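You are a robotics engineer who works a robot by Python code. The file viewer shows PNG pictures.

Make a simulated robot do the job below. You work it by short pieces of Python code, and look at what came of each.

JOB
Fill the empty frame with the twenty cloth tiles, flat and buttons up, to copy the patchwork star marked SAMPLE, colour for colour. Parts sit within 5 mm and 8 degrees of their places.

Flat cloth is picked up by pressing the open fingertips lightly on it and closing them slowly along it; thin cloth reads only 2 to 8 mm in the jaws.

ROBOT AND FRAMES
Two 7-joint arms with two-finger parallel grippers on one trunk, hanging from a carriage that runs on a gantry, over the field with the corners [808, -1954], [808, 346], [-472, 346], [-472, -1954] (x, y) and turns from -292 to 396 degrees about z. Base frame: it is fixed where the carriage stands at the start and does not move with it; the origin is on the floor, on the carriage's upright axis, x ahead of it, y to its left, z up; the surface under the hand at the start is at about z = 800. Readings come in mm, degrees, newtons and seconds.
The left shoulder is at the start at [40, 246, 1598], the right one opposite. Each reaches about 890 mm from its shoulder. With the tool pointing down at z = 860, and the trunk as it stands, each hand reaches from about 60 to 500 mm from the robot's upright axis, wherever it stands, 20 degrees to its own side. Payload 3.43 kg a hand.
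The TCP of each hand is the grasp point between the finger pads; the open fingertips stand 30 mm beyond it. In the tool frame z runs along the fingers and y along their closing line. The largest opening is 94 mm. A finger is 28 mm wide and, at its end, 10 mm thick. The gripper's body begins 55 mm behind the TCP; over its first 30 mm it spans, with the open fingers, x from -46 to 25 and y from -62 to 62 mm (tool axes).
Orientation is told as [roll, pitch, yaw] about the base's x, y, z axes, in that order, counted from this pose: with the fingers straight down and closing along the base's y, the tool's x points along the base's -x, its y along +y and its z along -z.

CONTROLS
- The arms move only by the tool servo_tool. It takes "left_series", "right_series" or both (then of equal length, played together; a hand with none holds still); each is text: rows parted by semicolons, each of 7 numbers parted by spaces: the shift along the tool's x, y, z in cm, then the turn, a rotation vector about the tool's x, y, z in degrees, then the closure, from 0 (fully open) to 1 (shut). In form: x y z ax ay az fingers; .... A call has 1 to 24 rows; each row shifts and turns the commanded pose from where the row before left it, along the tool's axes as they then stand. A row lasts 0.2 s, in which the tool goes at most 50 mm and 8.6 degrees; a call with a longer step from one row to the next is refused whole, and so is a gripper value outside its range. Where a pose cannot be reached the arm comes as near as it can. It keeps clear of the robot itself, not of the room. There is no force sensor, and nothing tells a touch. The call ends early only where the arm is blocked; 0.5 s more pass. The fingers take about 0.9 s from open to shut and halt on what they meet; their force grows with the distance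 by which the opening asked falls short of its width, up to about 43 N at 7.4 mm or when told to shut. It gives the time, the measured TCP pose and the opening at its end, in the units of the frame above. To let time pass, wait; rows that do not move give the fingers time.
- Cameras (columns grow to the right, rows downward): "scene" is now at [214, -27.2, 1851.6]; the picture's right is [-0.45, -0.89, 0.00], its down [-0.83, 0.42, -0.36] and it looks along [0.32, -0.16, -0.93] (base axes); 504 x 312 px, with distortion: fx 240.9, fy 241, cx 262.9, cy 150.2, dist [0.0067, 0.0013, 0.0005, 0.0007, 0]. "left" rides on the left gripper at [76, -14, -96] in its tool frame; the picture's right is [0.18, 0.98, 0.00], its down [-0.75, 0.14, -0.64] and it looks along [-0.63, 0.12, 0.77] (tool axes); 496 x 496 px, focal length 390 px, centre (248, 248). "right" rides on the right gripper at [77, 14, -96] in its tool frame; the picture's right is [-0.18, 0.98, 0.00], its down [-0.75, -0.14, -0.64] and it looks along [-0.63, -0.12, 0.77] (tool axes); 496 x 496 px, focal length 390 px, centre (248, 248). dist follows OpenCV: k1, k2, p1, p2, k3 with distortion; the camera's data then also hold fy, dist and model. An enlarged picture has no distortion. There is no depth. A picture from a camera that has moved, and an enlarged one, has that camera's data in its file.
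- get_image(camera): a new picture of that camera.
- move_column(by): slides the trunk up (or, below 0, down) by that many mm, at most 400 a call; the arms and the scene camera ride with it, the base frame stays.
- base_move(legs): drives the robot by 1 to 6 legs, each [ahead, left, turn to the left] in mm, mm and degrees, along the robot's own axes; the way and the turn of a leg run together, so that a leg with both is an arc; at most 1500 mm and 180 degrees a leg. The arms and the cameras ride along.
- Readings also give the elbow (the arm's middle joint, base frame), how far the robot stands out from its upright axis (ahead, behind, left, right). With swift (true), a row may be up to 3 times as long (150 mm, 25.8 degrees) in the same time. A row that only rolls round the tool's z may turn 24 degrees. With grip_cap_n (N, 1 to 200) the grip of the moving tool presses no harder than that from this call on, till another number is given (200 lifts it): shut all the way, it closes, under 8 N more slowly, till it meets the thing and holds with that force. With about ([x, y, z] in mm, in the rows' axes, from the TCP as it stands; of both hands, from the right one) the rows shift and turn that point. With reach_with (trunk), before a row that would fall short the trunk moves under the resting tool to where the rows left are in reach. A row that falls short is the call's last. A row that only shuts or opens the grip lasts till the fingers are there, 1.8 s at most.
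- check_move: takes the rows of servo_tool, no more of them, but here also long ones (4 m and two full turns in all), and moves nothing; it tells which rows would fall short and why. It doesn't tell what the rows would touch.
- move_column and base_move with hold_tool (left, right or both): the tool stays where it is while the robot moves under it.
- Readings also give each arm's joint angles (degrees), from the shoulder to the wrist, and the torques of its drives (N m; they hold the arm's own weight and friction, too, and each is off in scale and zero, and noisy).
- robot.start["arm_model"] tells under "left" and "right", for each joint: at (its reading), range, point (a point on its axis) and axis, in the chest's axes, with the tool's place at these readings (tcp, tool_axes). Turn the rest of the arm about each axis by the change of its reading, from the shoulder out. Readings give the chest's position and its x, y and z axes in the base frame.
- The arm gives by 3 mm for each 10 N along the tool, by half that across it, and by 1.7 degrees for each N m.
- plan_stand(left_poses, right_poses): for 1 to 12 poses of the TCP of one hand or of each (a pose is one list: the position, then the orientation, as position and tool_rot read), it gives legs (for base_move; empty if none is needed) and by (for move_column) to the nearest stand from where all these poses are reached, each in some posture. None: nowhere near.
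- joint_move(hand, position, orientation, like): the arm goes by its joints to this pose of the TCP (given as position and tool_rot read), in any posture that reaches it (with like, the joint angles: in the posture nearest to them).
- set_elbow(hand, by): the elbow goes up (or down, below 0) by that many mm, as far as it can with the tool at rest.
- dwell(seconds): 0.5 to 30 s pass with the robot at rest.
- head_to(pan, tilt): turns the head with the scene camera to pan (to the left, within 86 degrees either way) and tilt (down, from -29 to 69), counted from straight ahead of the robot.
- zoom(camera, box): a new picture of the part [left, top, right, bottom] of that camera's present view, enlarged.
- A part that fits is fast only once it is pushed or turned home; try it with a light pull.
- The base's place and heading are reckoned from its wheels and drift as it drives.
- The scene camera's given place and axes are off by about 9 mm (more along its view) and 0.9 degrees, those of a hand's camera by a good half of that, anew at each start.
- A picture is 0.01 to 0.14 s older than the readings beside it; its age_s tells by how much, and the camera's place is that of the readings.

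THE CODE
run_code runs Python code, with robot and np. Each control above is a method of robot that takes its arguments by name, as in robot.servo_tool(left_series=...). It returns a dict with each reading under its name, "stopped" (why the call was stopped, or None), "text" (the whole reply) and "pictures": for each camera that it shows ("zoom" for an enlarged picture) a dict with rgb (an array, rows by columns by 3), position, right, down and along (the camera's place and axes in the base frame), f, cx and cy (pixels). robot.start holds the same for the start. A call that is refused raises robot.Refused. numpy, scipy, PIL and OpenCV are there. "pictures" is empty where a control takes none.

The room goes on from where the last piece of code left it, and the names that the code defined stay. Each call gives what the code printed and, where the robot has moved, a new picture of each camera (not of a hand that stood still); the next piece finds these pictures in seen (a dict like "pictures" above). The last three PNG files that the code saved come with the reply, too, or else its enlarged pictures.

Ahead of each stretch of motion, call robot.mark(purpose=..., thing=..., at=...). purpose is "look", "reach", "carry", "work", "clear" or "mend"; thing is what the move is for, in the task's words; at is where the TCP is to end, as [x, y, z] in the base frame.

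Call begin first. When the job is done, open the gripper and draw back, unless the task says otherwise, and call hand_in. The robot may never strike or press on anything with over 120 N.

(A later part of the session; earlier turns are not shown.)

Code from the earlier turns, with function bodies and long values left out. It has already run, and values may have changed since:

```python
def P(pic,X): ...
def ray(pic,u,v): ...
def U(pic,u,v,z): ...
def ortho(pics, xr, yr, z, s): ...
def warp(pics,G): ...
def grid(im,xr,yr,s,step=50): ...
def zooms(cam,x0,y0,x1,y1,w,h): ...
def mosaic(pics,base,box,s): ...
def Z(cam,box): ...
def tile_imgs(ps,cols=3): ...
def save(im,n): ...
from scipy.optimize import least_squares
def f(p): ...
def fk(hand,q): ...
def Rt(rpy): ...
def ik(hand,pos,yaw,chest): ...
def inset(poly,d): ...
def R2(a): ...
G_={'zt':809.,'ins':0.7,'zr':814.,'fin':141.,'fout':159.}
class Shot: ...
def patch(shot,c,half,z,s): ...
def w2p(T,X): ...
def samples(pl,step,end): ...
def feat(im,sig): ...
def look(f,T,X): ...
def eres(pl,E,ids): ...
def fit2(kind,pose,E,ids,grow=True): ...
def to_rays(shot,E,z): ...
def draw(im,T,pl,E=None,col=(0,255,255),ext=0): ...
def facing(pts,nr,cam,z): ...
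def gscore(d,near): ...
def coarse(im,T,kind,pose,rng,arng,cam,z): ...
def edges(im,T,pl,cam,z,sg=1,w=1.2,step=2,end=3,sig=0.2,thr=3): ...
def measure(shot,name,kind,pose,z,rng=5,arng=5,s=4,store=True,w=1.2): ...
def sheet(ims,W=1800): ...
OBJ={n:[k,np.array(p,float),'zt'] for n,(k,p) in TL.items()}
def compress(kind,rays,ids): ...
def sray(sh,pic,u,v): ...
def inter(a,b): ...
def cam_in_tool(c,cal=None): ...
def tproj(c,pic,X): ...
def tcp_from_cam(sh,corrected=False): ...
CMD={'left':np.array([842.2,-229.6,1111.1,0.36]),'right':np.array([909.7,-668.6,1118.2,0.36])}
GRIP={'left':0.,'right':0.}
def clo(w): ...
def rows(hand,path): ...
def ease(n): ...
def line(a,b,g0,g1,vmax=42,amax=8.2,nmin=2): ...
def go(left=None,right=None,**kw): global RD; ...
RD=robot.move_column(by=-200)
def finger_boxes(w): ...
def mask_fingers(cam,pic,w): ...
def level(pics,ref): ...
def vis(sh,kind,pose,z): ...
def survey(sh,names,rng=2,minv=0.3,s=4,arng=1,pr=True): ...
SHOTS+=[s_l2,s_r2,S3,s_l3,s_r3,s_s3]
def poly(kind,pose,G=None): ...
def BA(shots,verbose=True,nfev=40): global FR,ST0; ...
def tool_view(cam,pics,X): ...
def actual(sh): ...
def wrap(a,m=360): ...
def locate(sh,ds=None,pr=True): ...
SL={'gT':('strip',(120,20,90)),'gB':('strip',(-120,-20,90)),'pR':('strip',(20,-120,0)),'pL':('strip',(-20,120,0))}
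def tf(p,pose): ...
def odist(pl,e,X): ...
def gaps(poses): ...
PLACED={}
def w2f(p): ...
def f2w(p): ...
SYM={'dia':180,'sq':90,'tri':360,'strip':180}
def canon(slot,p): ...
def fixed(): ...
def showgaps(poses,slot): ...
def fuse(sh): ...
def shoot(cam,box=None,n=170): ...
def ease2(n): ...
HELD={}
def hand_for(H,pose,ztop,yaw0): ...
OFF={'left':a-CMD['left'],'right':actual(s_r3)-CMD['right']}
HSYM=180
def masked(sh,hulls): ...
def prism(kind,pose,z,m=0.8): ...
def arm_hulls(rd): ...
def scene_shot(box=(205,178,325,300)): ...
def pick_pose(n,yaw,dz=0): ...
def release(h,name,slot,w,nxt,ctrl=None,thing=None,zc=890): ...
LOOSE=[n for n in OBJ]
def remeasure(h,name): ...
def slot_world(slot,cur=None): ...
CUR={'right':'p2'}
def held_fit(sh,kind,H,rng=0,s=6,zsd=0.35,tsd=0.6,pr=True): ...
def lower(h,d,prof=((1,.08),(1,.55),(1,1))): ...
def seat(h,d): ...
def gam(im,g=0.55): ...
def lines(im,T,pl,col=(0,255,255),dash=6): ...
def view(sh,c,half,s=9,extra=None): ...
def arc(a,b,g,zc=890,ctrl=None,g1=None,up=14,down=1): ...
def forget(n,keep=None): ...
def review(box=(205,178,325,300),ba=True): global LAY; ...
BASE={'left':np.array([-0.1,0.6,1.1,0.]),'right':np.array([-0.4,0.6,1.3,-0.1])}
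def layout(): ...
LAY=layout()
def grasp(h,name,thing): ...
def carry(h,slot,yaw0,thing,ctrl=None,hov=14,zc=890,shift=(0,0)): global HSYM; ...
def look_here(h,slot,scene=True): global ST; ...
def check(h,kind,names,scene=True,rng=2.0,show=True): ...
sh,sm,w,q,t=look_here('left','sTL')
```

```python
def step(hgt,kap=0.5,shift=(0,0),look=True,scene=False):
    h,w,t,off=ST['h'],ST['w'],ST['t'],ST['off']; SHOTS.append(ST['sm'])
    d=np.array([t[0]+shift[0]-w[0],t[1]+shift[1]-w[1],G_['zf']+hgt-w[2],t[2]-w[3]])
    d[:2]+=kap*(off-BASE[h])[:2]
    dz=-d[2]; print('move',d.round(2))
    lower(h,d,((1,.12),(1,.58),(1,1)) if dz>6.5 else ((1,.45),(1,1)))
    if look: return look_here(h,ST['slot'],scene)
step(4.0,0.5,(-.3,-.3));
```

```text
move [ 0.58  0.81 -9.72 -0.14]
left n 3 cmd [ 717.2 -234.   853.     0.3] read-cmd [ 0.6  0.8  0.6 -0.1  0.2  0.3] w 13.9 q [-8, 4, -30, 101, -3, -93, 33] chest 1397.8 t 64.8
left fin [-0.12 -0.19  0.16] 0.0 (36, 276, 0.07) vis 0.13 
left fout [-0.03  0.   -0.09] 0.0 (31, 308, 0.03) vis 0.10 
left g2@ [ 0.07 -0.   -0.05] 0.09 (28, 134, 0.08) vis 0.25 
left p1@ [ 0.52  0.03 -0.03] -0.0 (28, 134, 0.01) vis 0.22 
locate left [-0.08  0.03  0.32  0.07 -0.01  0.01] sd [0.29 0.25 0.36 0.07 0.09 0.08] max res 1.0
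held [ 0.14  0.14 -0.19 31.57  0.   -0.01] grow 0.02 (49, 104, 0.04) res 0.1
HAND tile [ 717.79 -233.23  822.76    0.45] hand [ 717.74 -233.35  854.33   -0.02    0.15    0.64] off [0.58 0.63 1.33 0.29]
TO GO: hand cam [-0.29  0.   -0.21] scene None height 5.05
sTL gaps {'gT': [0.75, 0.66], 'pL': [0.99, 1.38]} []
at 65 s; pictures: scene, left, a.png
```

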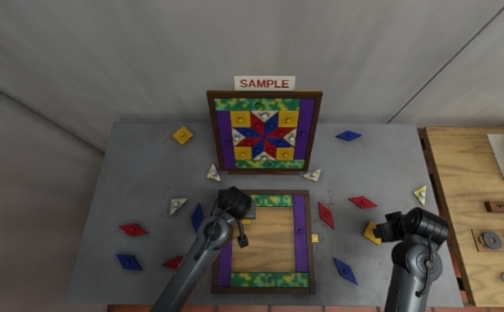

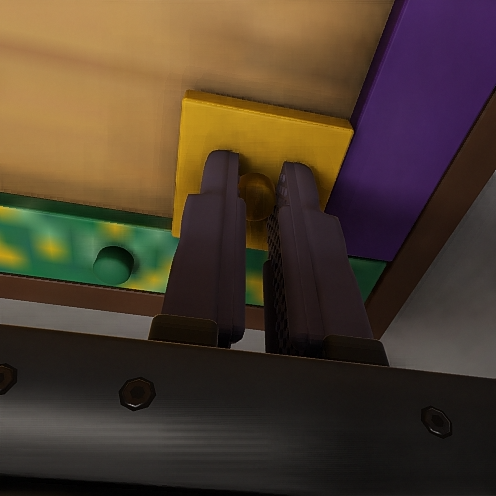

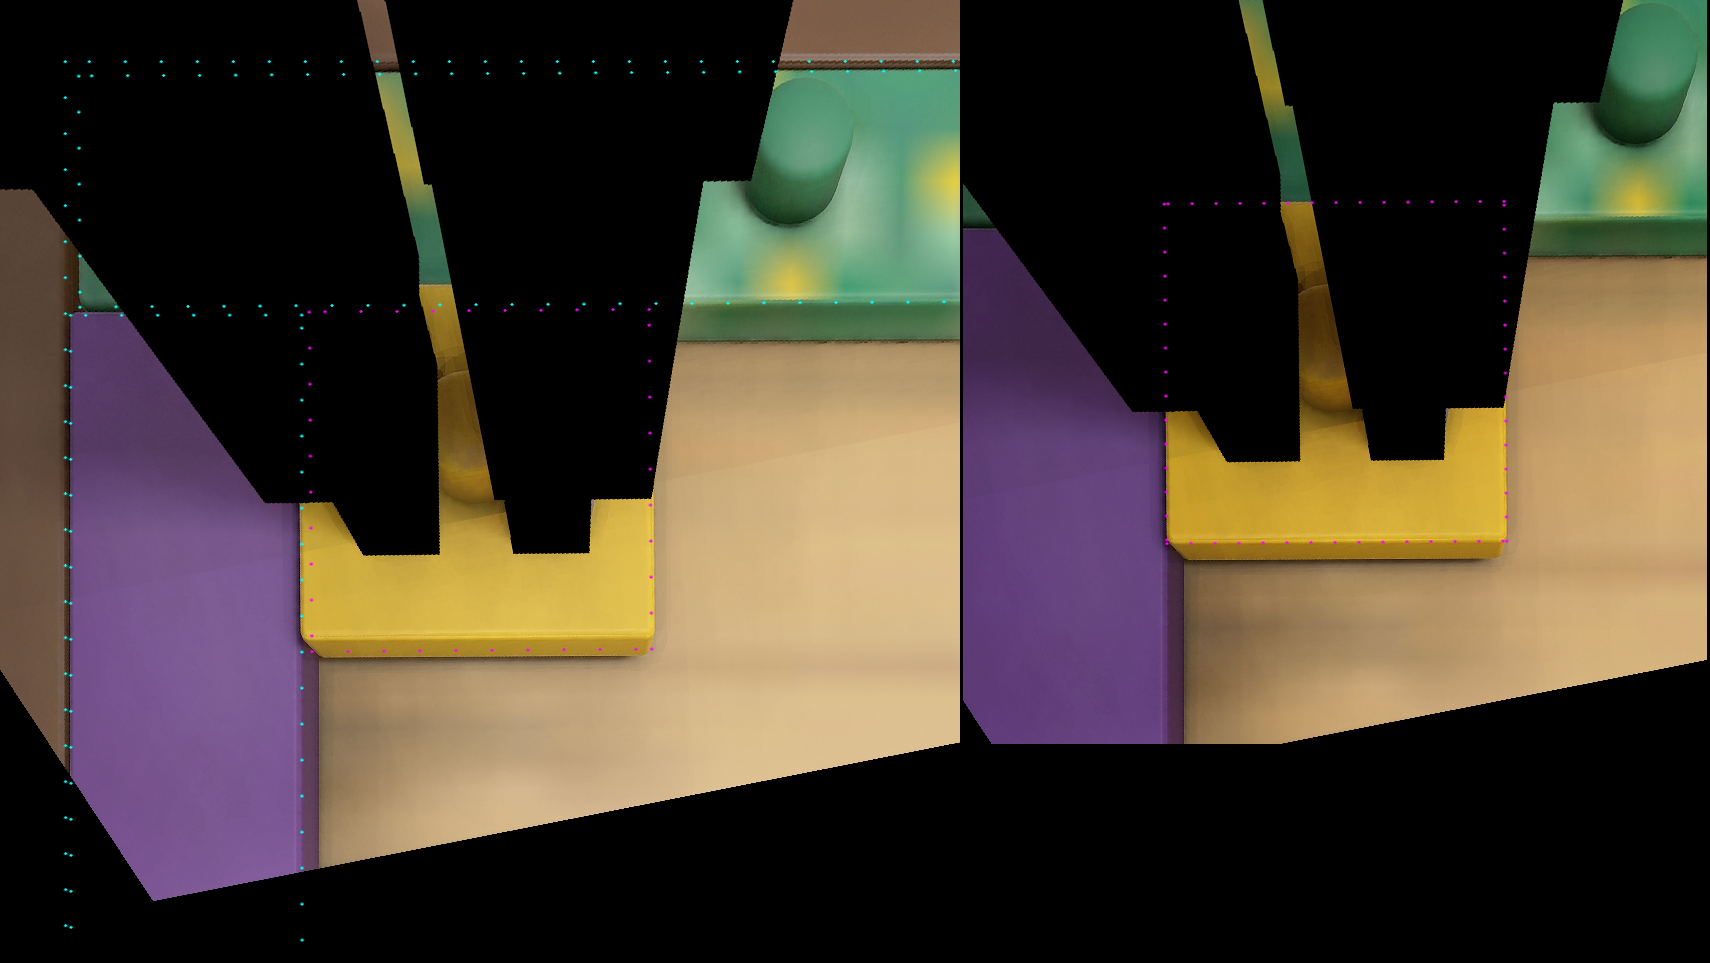

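```python
def finish(thing,nxt,nyaw,nthing,ctrl=None,kap=0.2,shift=(0,0),zc=890):
    h,slot=ST['h'],ST['slot']
    sh,sm,w,q,t=step(-0.5,kap,shift)
    g=[g.min() for (A,B),g in gaps(dict(fixed(),**{slot:canon(slot,w2f(w[[0,1,3]]))})) if slot in(A,B)]
    if abs(w[2]-G_['zf'])>1.0 or np.linalg.norm((t-w[[0,1,3]])[:2])>0.9 or abs(t[2]-w[3])>0.8 or max(abs(HELD[h][4:]))>1: print('NOT RELEASED'); return
    leave(thing,nxt,nyaw,nthing,ctrl,zc)
def leave(thing,nxt,nyaw,nthing,ctrl=None,zc=890):
    h,slot=ST['h'],ST['slot']
    release(h,CUR[h],slot,ST['w'],(pick_pose(nxt,nyaw,42)-BASE[h]*[1,1,1,0],nthing),ctrl=ctrl,thing=thing,zc=zc); review()
finish('yellow square tile','sqA',2.1,'far yellow square tile',ctrl=(770,0),kap=0)
```

```text
move [-0.29  0.   -5.55 -0.21]
left n 2 cmd [ 716.9 -234.   847.5    0.1] read-cmd [ 0.8  1.   0.8  0.   0.2 -0.2] w 13.9 q [-8, 4, -30, 100, -3, -92, 33] chest 1397.8 t 65.4
left fin [-0.13  0.12  0.01] -0.0 (35, 276, 0.07) vis 0.13 
left fout [ 0.    0.01 -0.09] 0.0 (15, 308, 0.0) vis 0.06 
left g2@ [ 0.08 -0.01 -0.08] 0.09 (26, 134, 0.09) vis 0.25 
left p1@ [ 0.65  0.11 -0.07] 0.01 (29, 134, 0.01) vis 0.26 
locate left [ 0.01  0.22  0.64  0.08 -0.07  0.09] sd [0.32 0.25 0.36 0.07 0.09 0.08] max res 1.2
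held [ 0.23  0.26 -0.21 31.55  0.01  0.01] grow 0.04 (49, 104, 0.03) res 0.1
HAND tile [ 717.51 -233.14  817.69   -0.15] hand [ 717.38 -233.41  849.24    0.02    0.17    0.06] off [ 0.5   0.57  1.79 -0.08]
TO GO: hand cam [-0.   -0.08  0.39] scene None height -0.02
sTL gaps {'gT': [0.74, 1.24], 'pL': [1.19, 1.0]} []
left n 1 cmd [ 716.9 -234.   847.5    0.1] read-cmd [ 0.7  0.4  1.3  0.   0.1 -0.2] w 26.9 q [-8, 4, -30, 100, -3, -92, 33] chest 1397.7 t 66.2
left n 13 cmd [1016.8    7.9  881.4    2.1] read-cmd [ 0.   1.2 -0.2  0.1  0.2 -0.1] w 26.9 q [41, 5, 4, 39, -5, -80, 1] chest 1397.8 t 69.3
scene sqB@ [0.03 0.3  0.27] -0.13 (104, 104, 0.1) MOVED
zt 809.49 zr 817.77 zf 817.79 fin 140.05 i_dia 1.04 i_sq 0.98 i_tri 0.80 [ 647.64 -304.1     0.02]
sTL gaps {'gT': [0.89, 1.1], 'pL': [0.69, 0.77]} []
at 69 s; pictures: scene, left, a.png, r.png
```

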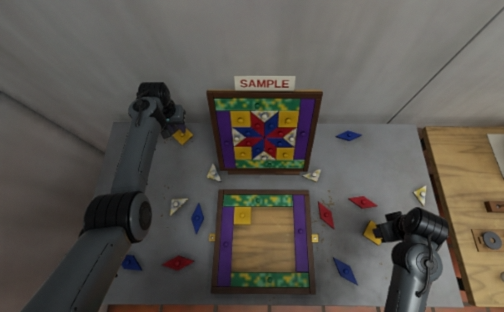

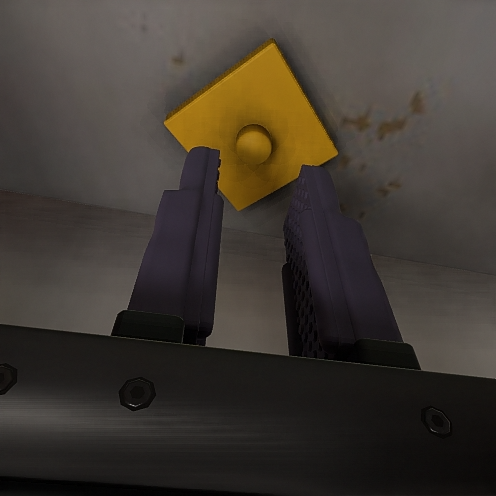

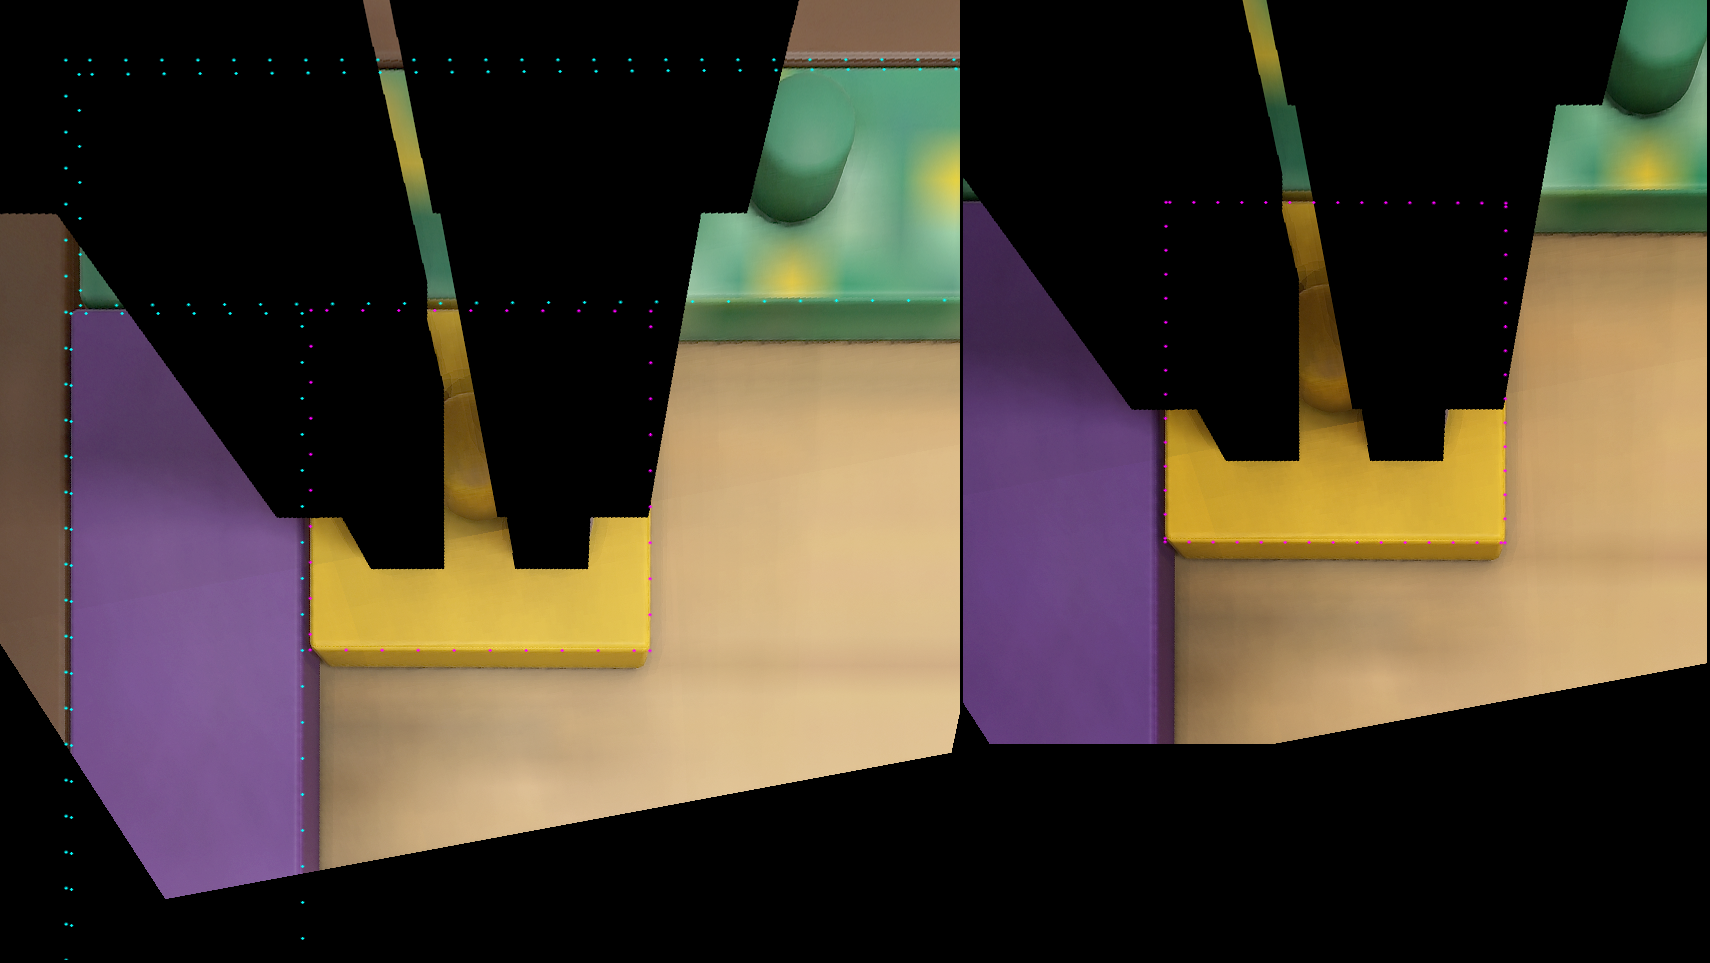

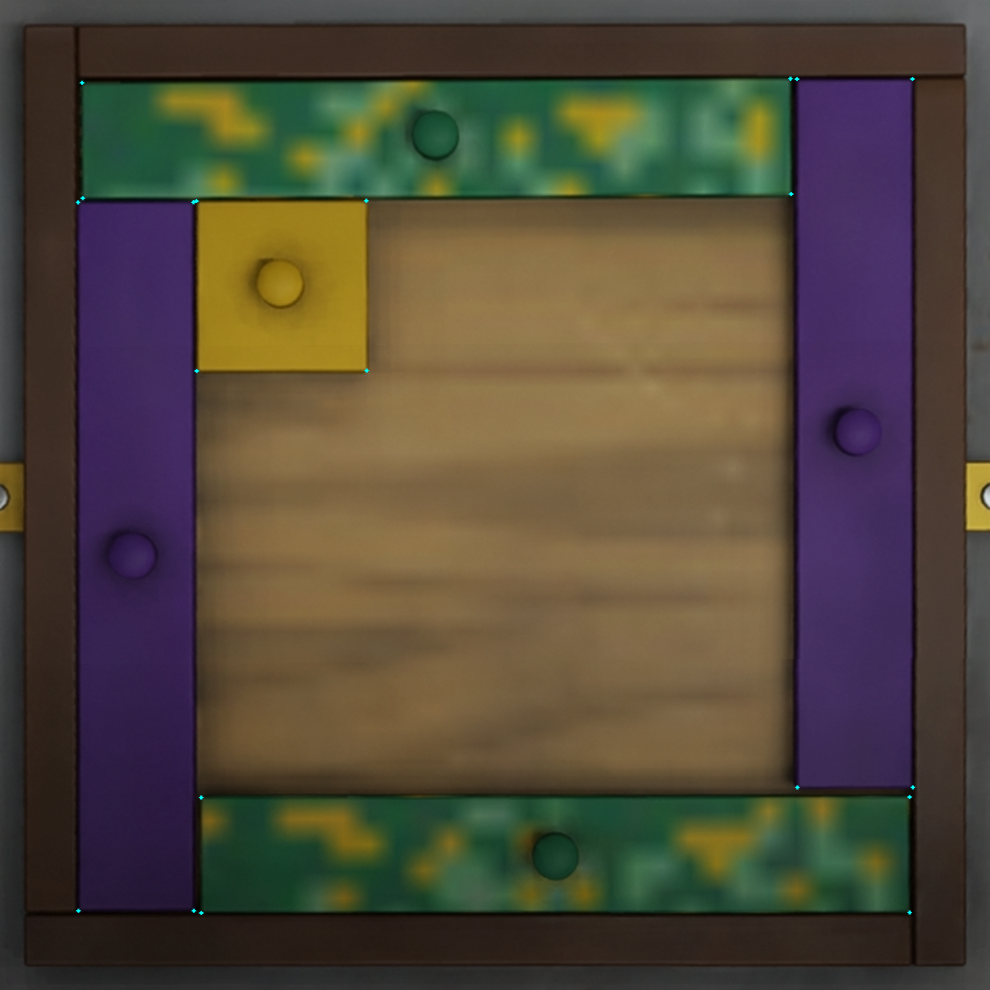

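```python
def step(hgt,kap=0.5,shift=(0,0),look=True,scene=False):
    h,w,t,off=ST['h'],ST['w'],ST['t'],ST['off']; SHOTS.append(ST['sm'])
    e=t[2]-w[3]; d=np.array([t[0]+shift[0]-w[0],t[1]+shift[1]-w[1],G_['zf']+hgt-w[2],np.sign(e)*max(abs(e)-0.2,0)])
    d[:2]+=kap*(off-BASE[h])[:2]
    dz=-d[2]; print('move',d.round(2))
    lower(h,d,((1,.12),(1,.58),(1,1)) if dz>6.5 else ((1,.45),(1,1)))
    if look: return look_here(h,ST['slot'],scene)
def sane(H0):
    h=ST['h']; d=HELD[h]-H0; ok=abs(d[:2]).max()<0.7 and abs(d[2])<1.0 and abs(d[3])<0.7 and np.linalg.norm((ST['t']-ST['w'][[0,1,3]])[:2])<4 and len(ST['sm'].obs)>=2
    if not ok: print('CHECK BY EYE',d.round(2))
    return ok
def fetch(h,name,slot,yaw,thing,shift=(0,0),ctrl=None,hgt=None,hov=14,zc=890):
    if not grasp(h,name,thing): print('GRASP DOUBTFUL'); return
    H0=HELD[h].copy()
    if not carry(h,slot,yaw,thing,shift=shift,ctrl=ctrl,hov=hov,zc=zc): return
    look_here(h,slot,False)
    if hgt is not None and sane(H0): step(hgt,0.5,np.array(shift)*0.5)
fetch('right','sqD','sTR',45,'yellow square tile',shift=(-1,1),hgt=4)
```

```text
right sqD [ 0.08 -0.34 -0.02] 0.03 (79, 104, 0.03) vis 0.81 
right rR2 [-0.31 -0.43  0.04] 0.18 (42, 100, 0.05) vis 0.42 
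locate right [-0.2   0.2   0.09  0.02 -0.04  0.05] sd [0.22 0.32 0.36 0.1  0.08 0.09] max res 1.7
tile [ 666.8  -669.78   55.43] model [ 666.74 -669.8    55.4 ] off [-1.52  1.36  2.9   0.25]
right n 5 cmd [ 667.5 -670.7  838.6   10.7] read-cmd [ 0.8  1.2  0.8 -0.1  0.   0.2] w 14.6 q [-19, -9, 25, 110, -1, -89, -37] chest 1397.8 t 71.4
expected [-1.33 -0.51 44.54 30.16  0.    0.  ]
held [-1.16  0.05 44.7  30.71  0.02  0.02] grow -0.15 (60, 104, 0.04) res 0.4
right n 13 cmd [ 718.5 -373.6  862.    45.6] read-cmd [-0.4  2.4  0.2  0.   0.1 -0.2] w 14.1 q [-8, 4, -29, 103, -7, -94, -9] chest 1397.7 t 74.3
right fin [0.06 0.15 0.04] 0.0 (42, 276, 0.07) vis 0.16 
right fout [ 0.05 -0.14 -0.01] 0.0 (34, 312, 0.07) vis 0.12 
right g2@ [ 0.19  0.07 -0.08] 0.0 (15, 134, 0.02) vis 0.13 
right p2@ [-0.25  0.09 -0.07] 0.13 (62, 134, 0.05) vis 0.48 
right sqB@ [-0.5  -0.09  0.36] 0.0 (24, 104, 0.05) vis 0.27 
locate right [-0.52 -0.72  0.9   0.1   0.06  0.06] sd [0.35 0.25 0.23 0.07 0.09 0.07] max res 1.3
held [-1.03  0.28 44.72 30.72 -0.01  0.01] grow -0.02 (49, 104, 0.05) res 0.2
HAND tile [ 716.23 -372.82  832.39   90.18] hand [ 717.19 -372.32  863.1     0.1    -0.01   45.46] off [-1.28  1.27  1.13 -0.1 ]
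TO GO: hand cam [ 1.99 -1.96 -0.03] scene None height 14.60
sTR gaps {'gT': [3.04, 3.18], 'pR': [3.14, 3.29]} []
move [  1.05  -1.12 -10.6   -0.  ]
right n 3 cmd [ 719.5 -374.7  851.4   45.6] read-cmd [-0.   0.6  0.   0.   0.  -0.2] w 14.1 q [-8, 4, -29, 101, -7, -92, -9] chest 1397.7 t 75.2
right fin [ 0.22  0.28 -0.02] 0.0 (39, 276, 0.01) vis 0.14 
right fout [ 0.41  0.12 -0.17] 0.0 (30, 312, 0.06) vis 0.10 
right g2@ [ 0.47  0.08 -0.18] 0.0 (12, 134, 0.02) vis 0.10 
right p2@ [-0.15  0.13 -0.12] 0.05 (49, 134, 0.06) vis 0.48 
right sqB@ [ 0.   -0.07  0.42] 0.0 (23, 104, 0.06) vis 0.23 
locate right [-0.2  -0.93  0.97  0.09  0.02  0.03] sd [0.35 0.24 0.24 0.07 0.09 0.07] max res 1.3
held [-1.07  0.08 44.65 30.72 -0.01  0.04] grow 0.02 (60, 104, 0.05) res 0.3
HAND tile [ 718.01 -375.02  822.3    90.08] hand [ 718.85 -374.38  853.02    0.12   -0.06   45.43] off [-0.67  0.32  1.65 -0.12]
TO GO: hand cam [0.21 0.24 0.07] scene None height 4.52
sTR gaps {'gT': [1.21, 1.46], 'pR': [0.99, 1.04]} []
at 75 s; pictures: scene, right, a.png
```

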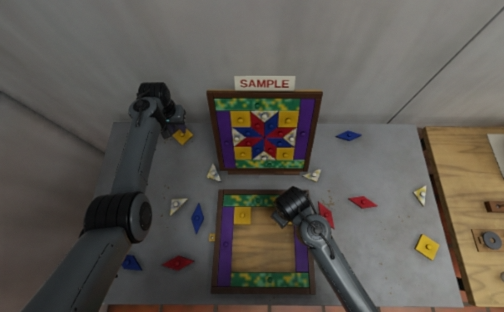

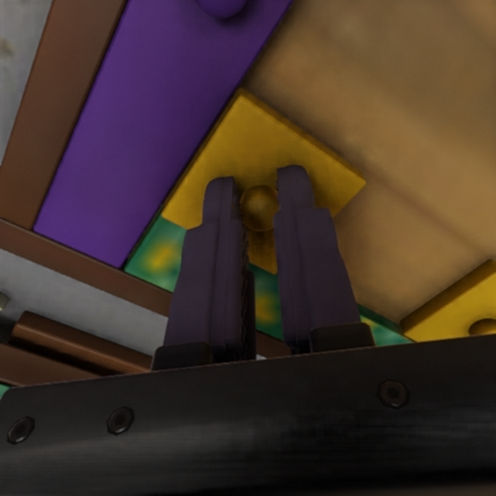

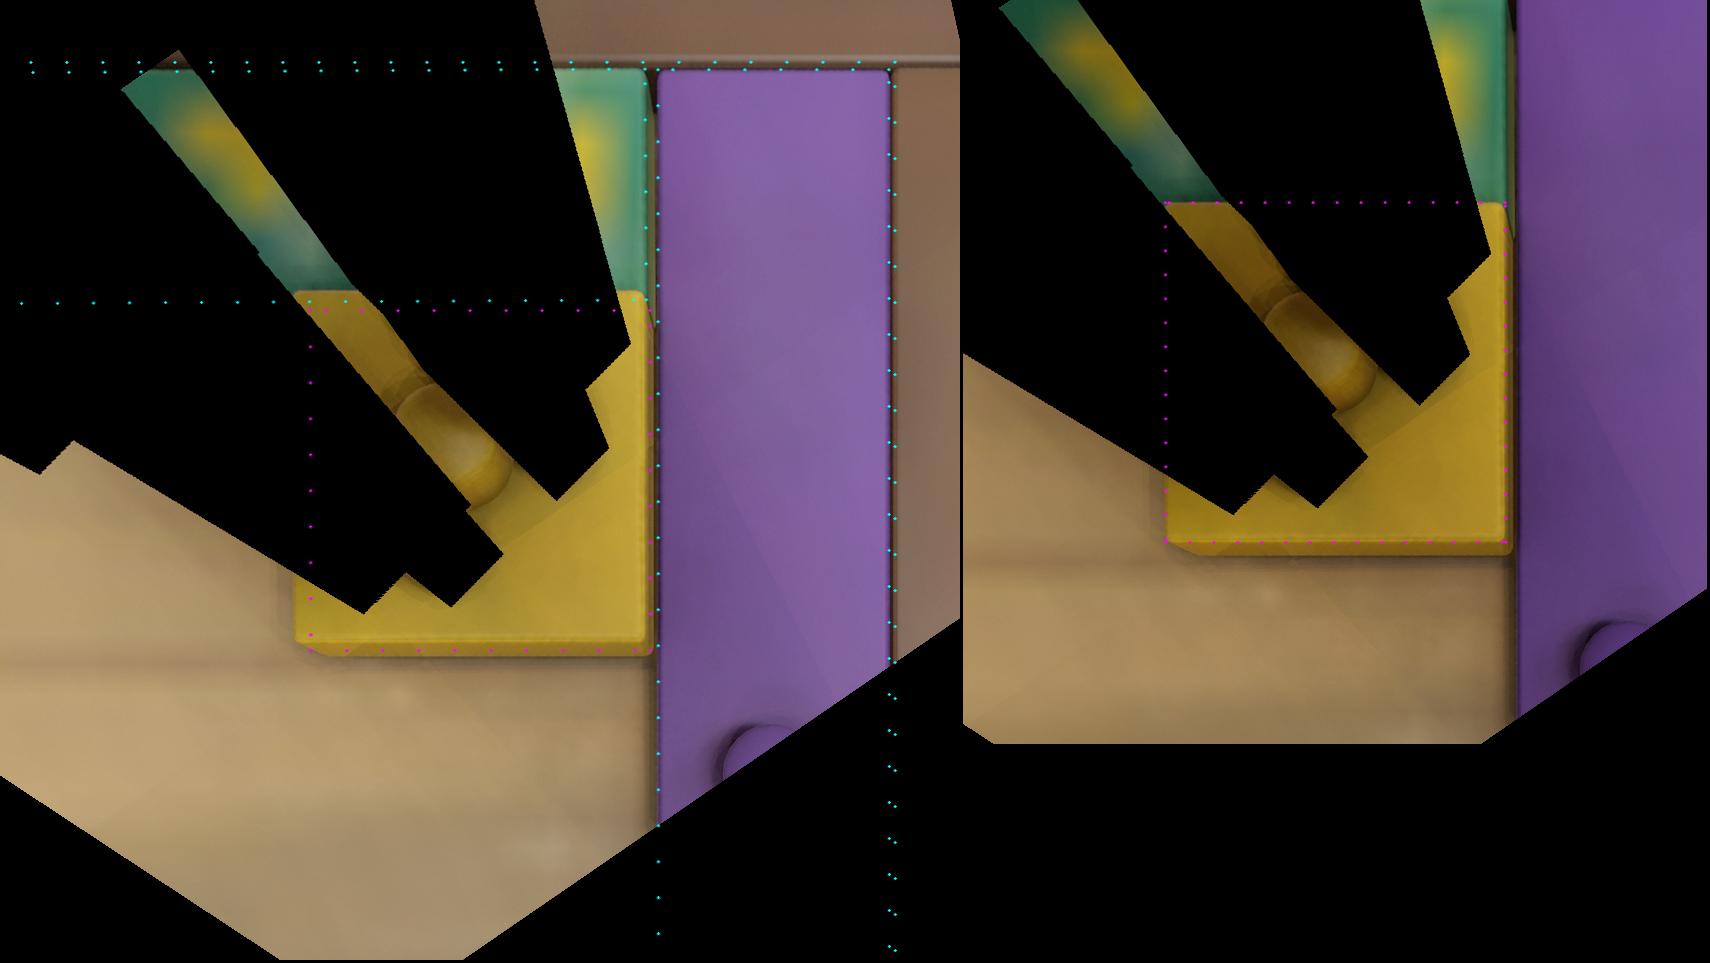

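```python
finish('yellow square tile','sqC',9.7,'last yellow square tile',kap=0)
if 'sTR' in PLACED: fetch('left','sqA','sBL',-45,'far yellow square tile',shift=(1,-1),ctrl=(740,-10),hgt=4)
```

```text
move [ 0.21  0.24 -5.02  0.  ]
right n 2 cmd [ 719.7 -374.5  846.4   45.6] read-cmd [-1.7  0.8  1.2  0.   0.  -0.2] w 14.1 q [-8, 4, -29, 100, -7, -92, -9] chest 1397.8 t 75.9
right fin [ 0.2   0.29 -0.03] -0.0 (38, 276, 0.0) vis 0.14 
right fout [ 0.2   0.02 -0.13] 0.0 (26, 312, 0.06) vis 0.09 
right g2@ [ 0.61  0.06 -0.3 ] 0.0 (12, 134, 0.02) vis 0.13 
right p2@ [-0.24  0.05 -0.08] 0.07 (49, 134, 0.06) vis 0.48 
right sqB@ [-0.    0.01  0.56] 0.0 (19, 104, 0.06) vis 0.17 
locate right [ 0.06 -0.24  0.7   0.12 -0.02  0.02] sd [0.36 0.23 0.23 0.07 0.09 0.08] max res 1.4
held [-0.77  0.25 44.69 30.72 -0.01  0.02] grow -0.02 (60, 104, 0.06) res 0.2
HAND tile [ 717.69 -374.02  817.96   90.14] hand [ 718.38 -373.72  848.68    0.06   -0.12   45.45] off [-1.35  0.74  2.33 -0.11]
TO GO: hand cam [ 0.53 -0.75  0.02] scene None height 0.18
sTR gaps {'gT': [1.56, 1.75], 'pR': [1.96, 2.06]} []
NOT RELEASED
at 76 s; pictures: scene, right, a.png
```

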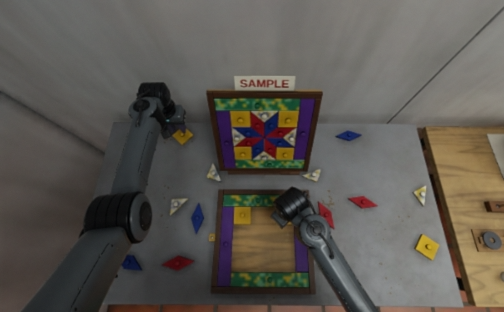

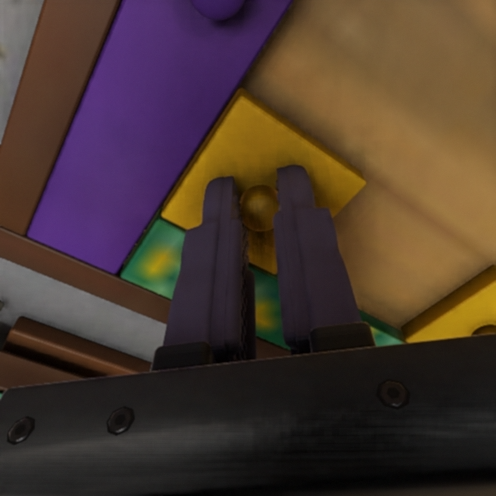

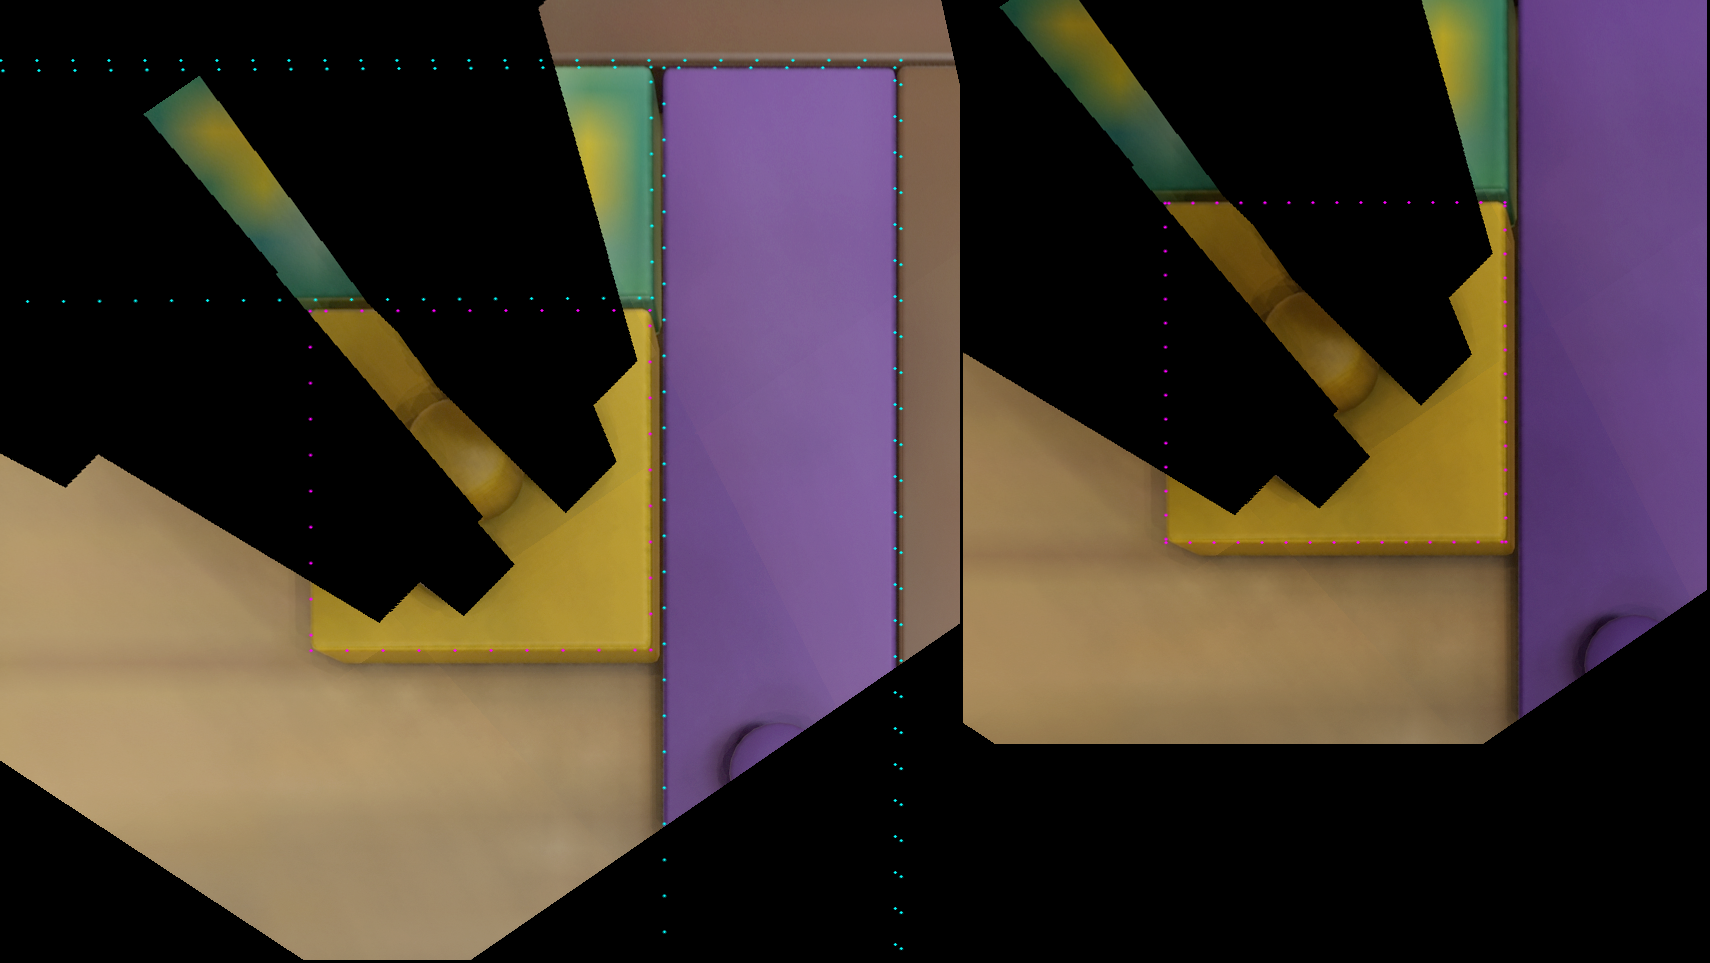

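```python
def nudge(gain=1.15,dz=0.2,shift=(0,0)):
    h,w,t=ST['h'],ST['w'],ST['t']; e=t[2]-w[3]
    seat(h,[(t[0]+shift[0]-w[0])*gain,(t[1]+shift[1]-w[1])*gain,dz,np.sign(e)*max(abs(e)-0.15,0)]); return look_here(h,ST['slot'],False)
nudge();
```

```text
right n 1 cmd [ 720.3 -375.3  846.6   45.6] read-cmd [-1.8  1.4  1.   0.   0.  -0.2] w 14.1 q [-8, 4, -29, 100, -7, -92, -9] chest 1397.8 t 76.4
right fin [ 0.22  0.29 -0.04] -0.0 (38, 276, 0.0) vis 0.14 
right fout [-0.1  -0.15 -0.  ] 0.0 (26, 312, 0.0) vis 0.09 
right g2@ [ 0.67  0.07 -0.34] 0.0 (12, 134, 0.02) vis 0.12 
right p2@ [-0.27  0.07 -0.09] 0.09 (49, 134, 0.06) vis 0.48 
right sqB@ [ 0.   -0.04  0.46] 0.0 (19, 104, 0.04) vis 0.19 
locate right [-0.05 -0.89  0.43  0.09  0.   -0.05] sd [0.36 0.24 0.23 0.07 0.09 0.08] max res 1.4
held [-0.83  0.17 44.62 30.73 -0.01  0.01] grow -0.06 (60, 104, 0.06) res 0.1
HAND tile [ 717.99 -374.23  818.14   90.07] hand [ 718.71 -373.8   848.87    0.08   -0.06   45.45] off [-1.63  1.53  2.31 -0.11]
TO GO: hand cam [ 0.22 -0.55  0.08] scene None height 0.35
sTR gaps {'gT': [1.22, 1.48], 'pR': [1.79, 1.83]} []
at 76 s; pictures: scene, a.png
```

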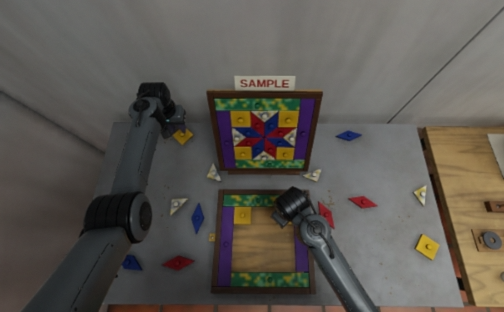

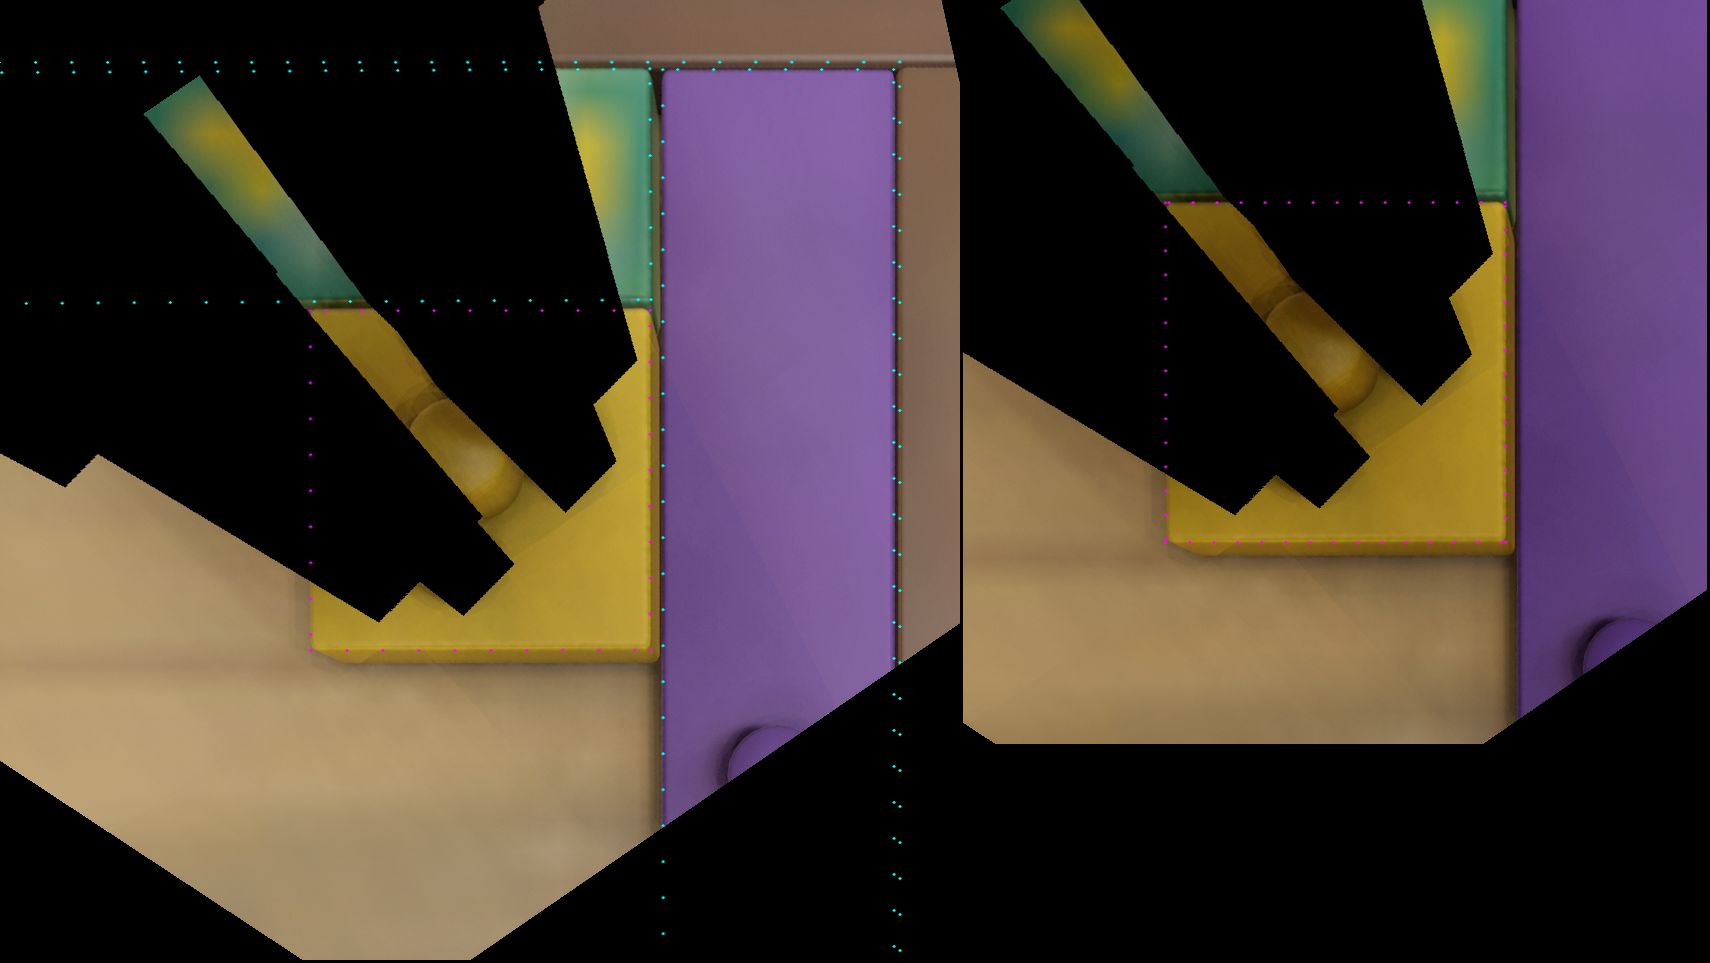

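```python
leave('yellow square tile','sqC',9.7,'last yellow square tile')
if 'sTR' in PLACED: fetch('left','sqA','sBL',-45,'far yellow square tile',shift=(1,-1),ctrl=(740,-10),hgt=3)
```

```text
right n 1 cmd [ 720.3 -375.3  846.6   45.6] read-cmd [-1.   0.4  1.1  0.   0.  -0.2] w 26.8 q [-8, 4, -28, 100, -7, -92, -9] chest 1397.8 t 77.2
right n 14 cmd [ 625.2 -831.5  881.2    9.7] read-cmd [ 0.7  0.1  0.4  0.1 -0.2  0.4] w 26.8 q [-4, -7, 56, 106, -3, -97, -63] chest 1397.8 t 80.6
scene sqD@ [ 0.67 -0.28  0.17] -0.07 (103, 104, 0.1) MOVED
zt 809.67 zr 817.78 zf 817.69 fin 140.03 i_dia 1.04 i_sq 0.98 i_tri 0.81 [ 647.72 -303.92    0.01]
sTR gaps {'gT': [0.63, 0.71], 'pR': [1.38, 1.64]} []
left sqA [-0.15 -0.15 -0.05] 0.1 (77, 104, 0.12) vis 0.75 
locate left [ 0.31  0.17 -0.57  0.04 -0.    0.01] sd [0.32 0.33 0.36 0.1  0.1  0.1 ] max res 1.0
tile [1016.61    8.63   46.78] model [1016.68    8.54   46.82] off [ 0.33 -0.6   0.08 -0.09]
left n 5 cmd [1016.6    8.4  840.     2.1] read-cmd [ 1.7 -0.3  0.2  0.   0.2 -0.2] w 14.3 q [49, 5, 3, 18, -3, -67, -1] chest 1397.7 t 82.5
expected [-0.25 -0.06 44.89 30.63  0.    0.  ]
held [-0.2   0.37 44.97 29.58 -0.03 -0.01] grow 0.31 (51, 104, 0.02) res 0.9
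left n 18 cmd [ 577.7 -235.2  860.8  -45. ] read-cmd [ 0.6  0.5  0.6 -0.1  0.3 -0.1] w 14.3 q [-21, 16, -36, 116, -31, -91, 24] chest 1397.5 t 86.5
left fin [-0.39 -0.09 -0.  ] 0.0 (38, 276, 0.06) vis 0.15 
left g1@ [0.28 0.06 0.06] -0.21 (51, 134, 0.08) vis 0.43 
left p1@ [-0.    0.11 -0.02] 0.01 (69, 134, 0.07) vis 0.55 
left sqB@ [-0.13 -0.12 -0.39] 0.0 (13, 104, 0.11) vis 0.15 
locate left [-0.88 -0.08 -0.51  0.01  0.11  0.12] sd [0.28 0.29 0.35 0.1  0.1  0.06] max res 2.1
held [-0.44  0.43 44.84 29.4  -0.08 -0.  ] grow 0.11 (52, 104, 0.03) res 0.4
HAND tile [ 577.31 -234.23  831.52   -0.14] hand [ 577.54 -234.9   860.91   -0.21    0.39  -44.98] off [-0.14  0.25  0.08 -0.02]
TO GO: hand cam [-0.61  1.08  0.15] scene None height 13.83
sBL gaps {'gB': [1.72, 1.55], 'pL': [2.35, 2.17]} []
move [ -0.13   0.41 -10.83   0.  ]
left n 3 cmd [ 577.5 -234.7  850.   -45. ] read-cmd [ 1.2  1.4 -0.5 -0.1  0.4 -0.1] w 14.3 q [-20, 16, -37, 114, -30, -89, 25] chest 1397.5 t 87.4
left fin [-0.31 -0.1  -0.  ] -0.0 (32, 276, 0.05) vis 0.13 
left g1@ [0.23 0.27 0.04] -0.25 (36, 134, 0.1) vis 0.40 
left p1@ [ 0.    0.02 -0.08] -0.03 (48, 134, 0.08) vis 0.51 
locate left [-0.76  0.02 -0.21  0.03  0.07  0.04] sd [0.27 0.28 0.34 0.1  0.11 0.07] max res 2.2
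held [-0.44  0.41 44.8  29.22 -0.08 -0.01] grow 0.09 (50, 104, 0.02) res 0.3
HAND tile [ 578.02 -232.88  820.81   -0.26] hand [ 578.25 -233.57  850.03   -0.17    0.41  -45.06] off [ 0.71  1.18  0.02 -0.1 ]
TO GO: hand cam [-1.33 -0.27  0.27] scene None height 3.12
sBL gaps {'gB': [2.49, 2.21], 'pL': [1.06, 0.77]} []
at 87 s; pictures: scene, right, left, r.png, a.png
```

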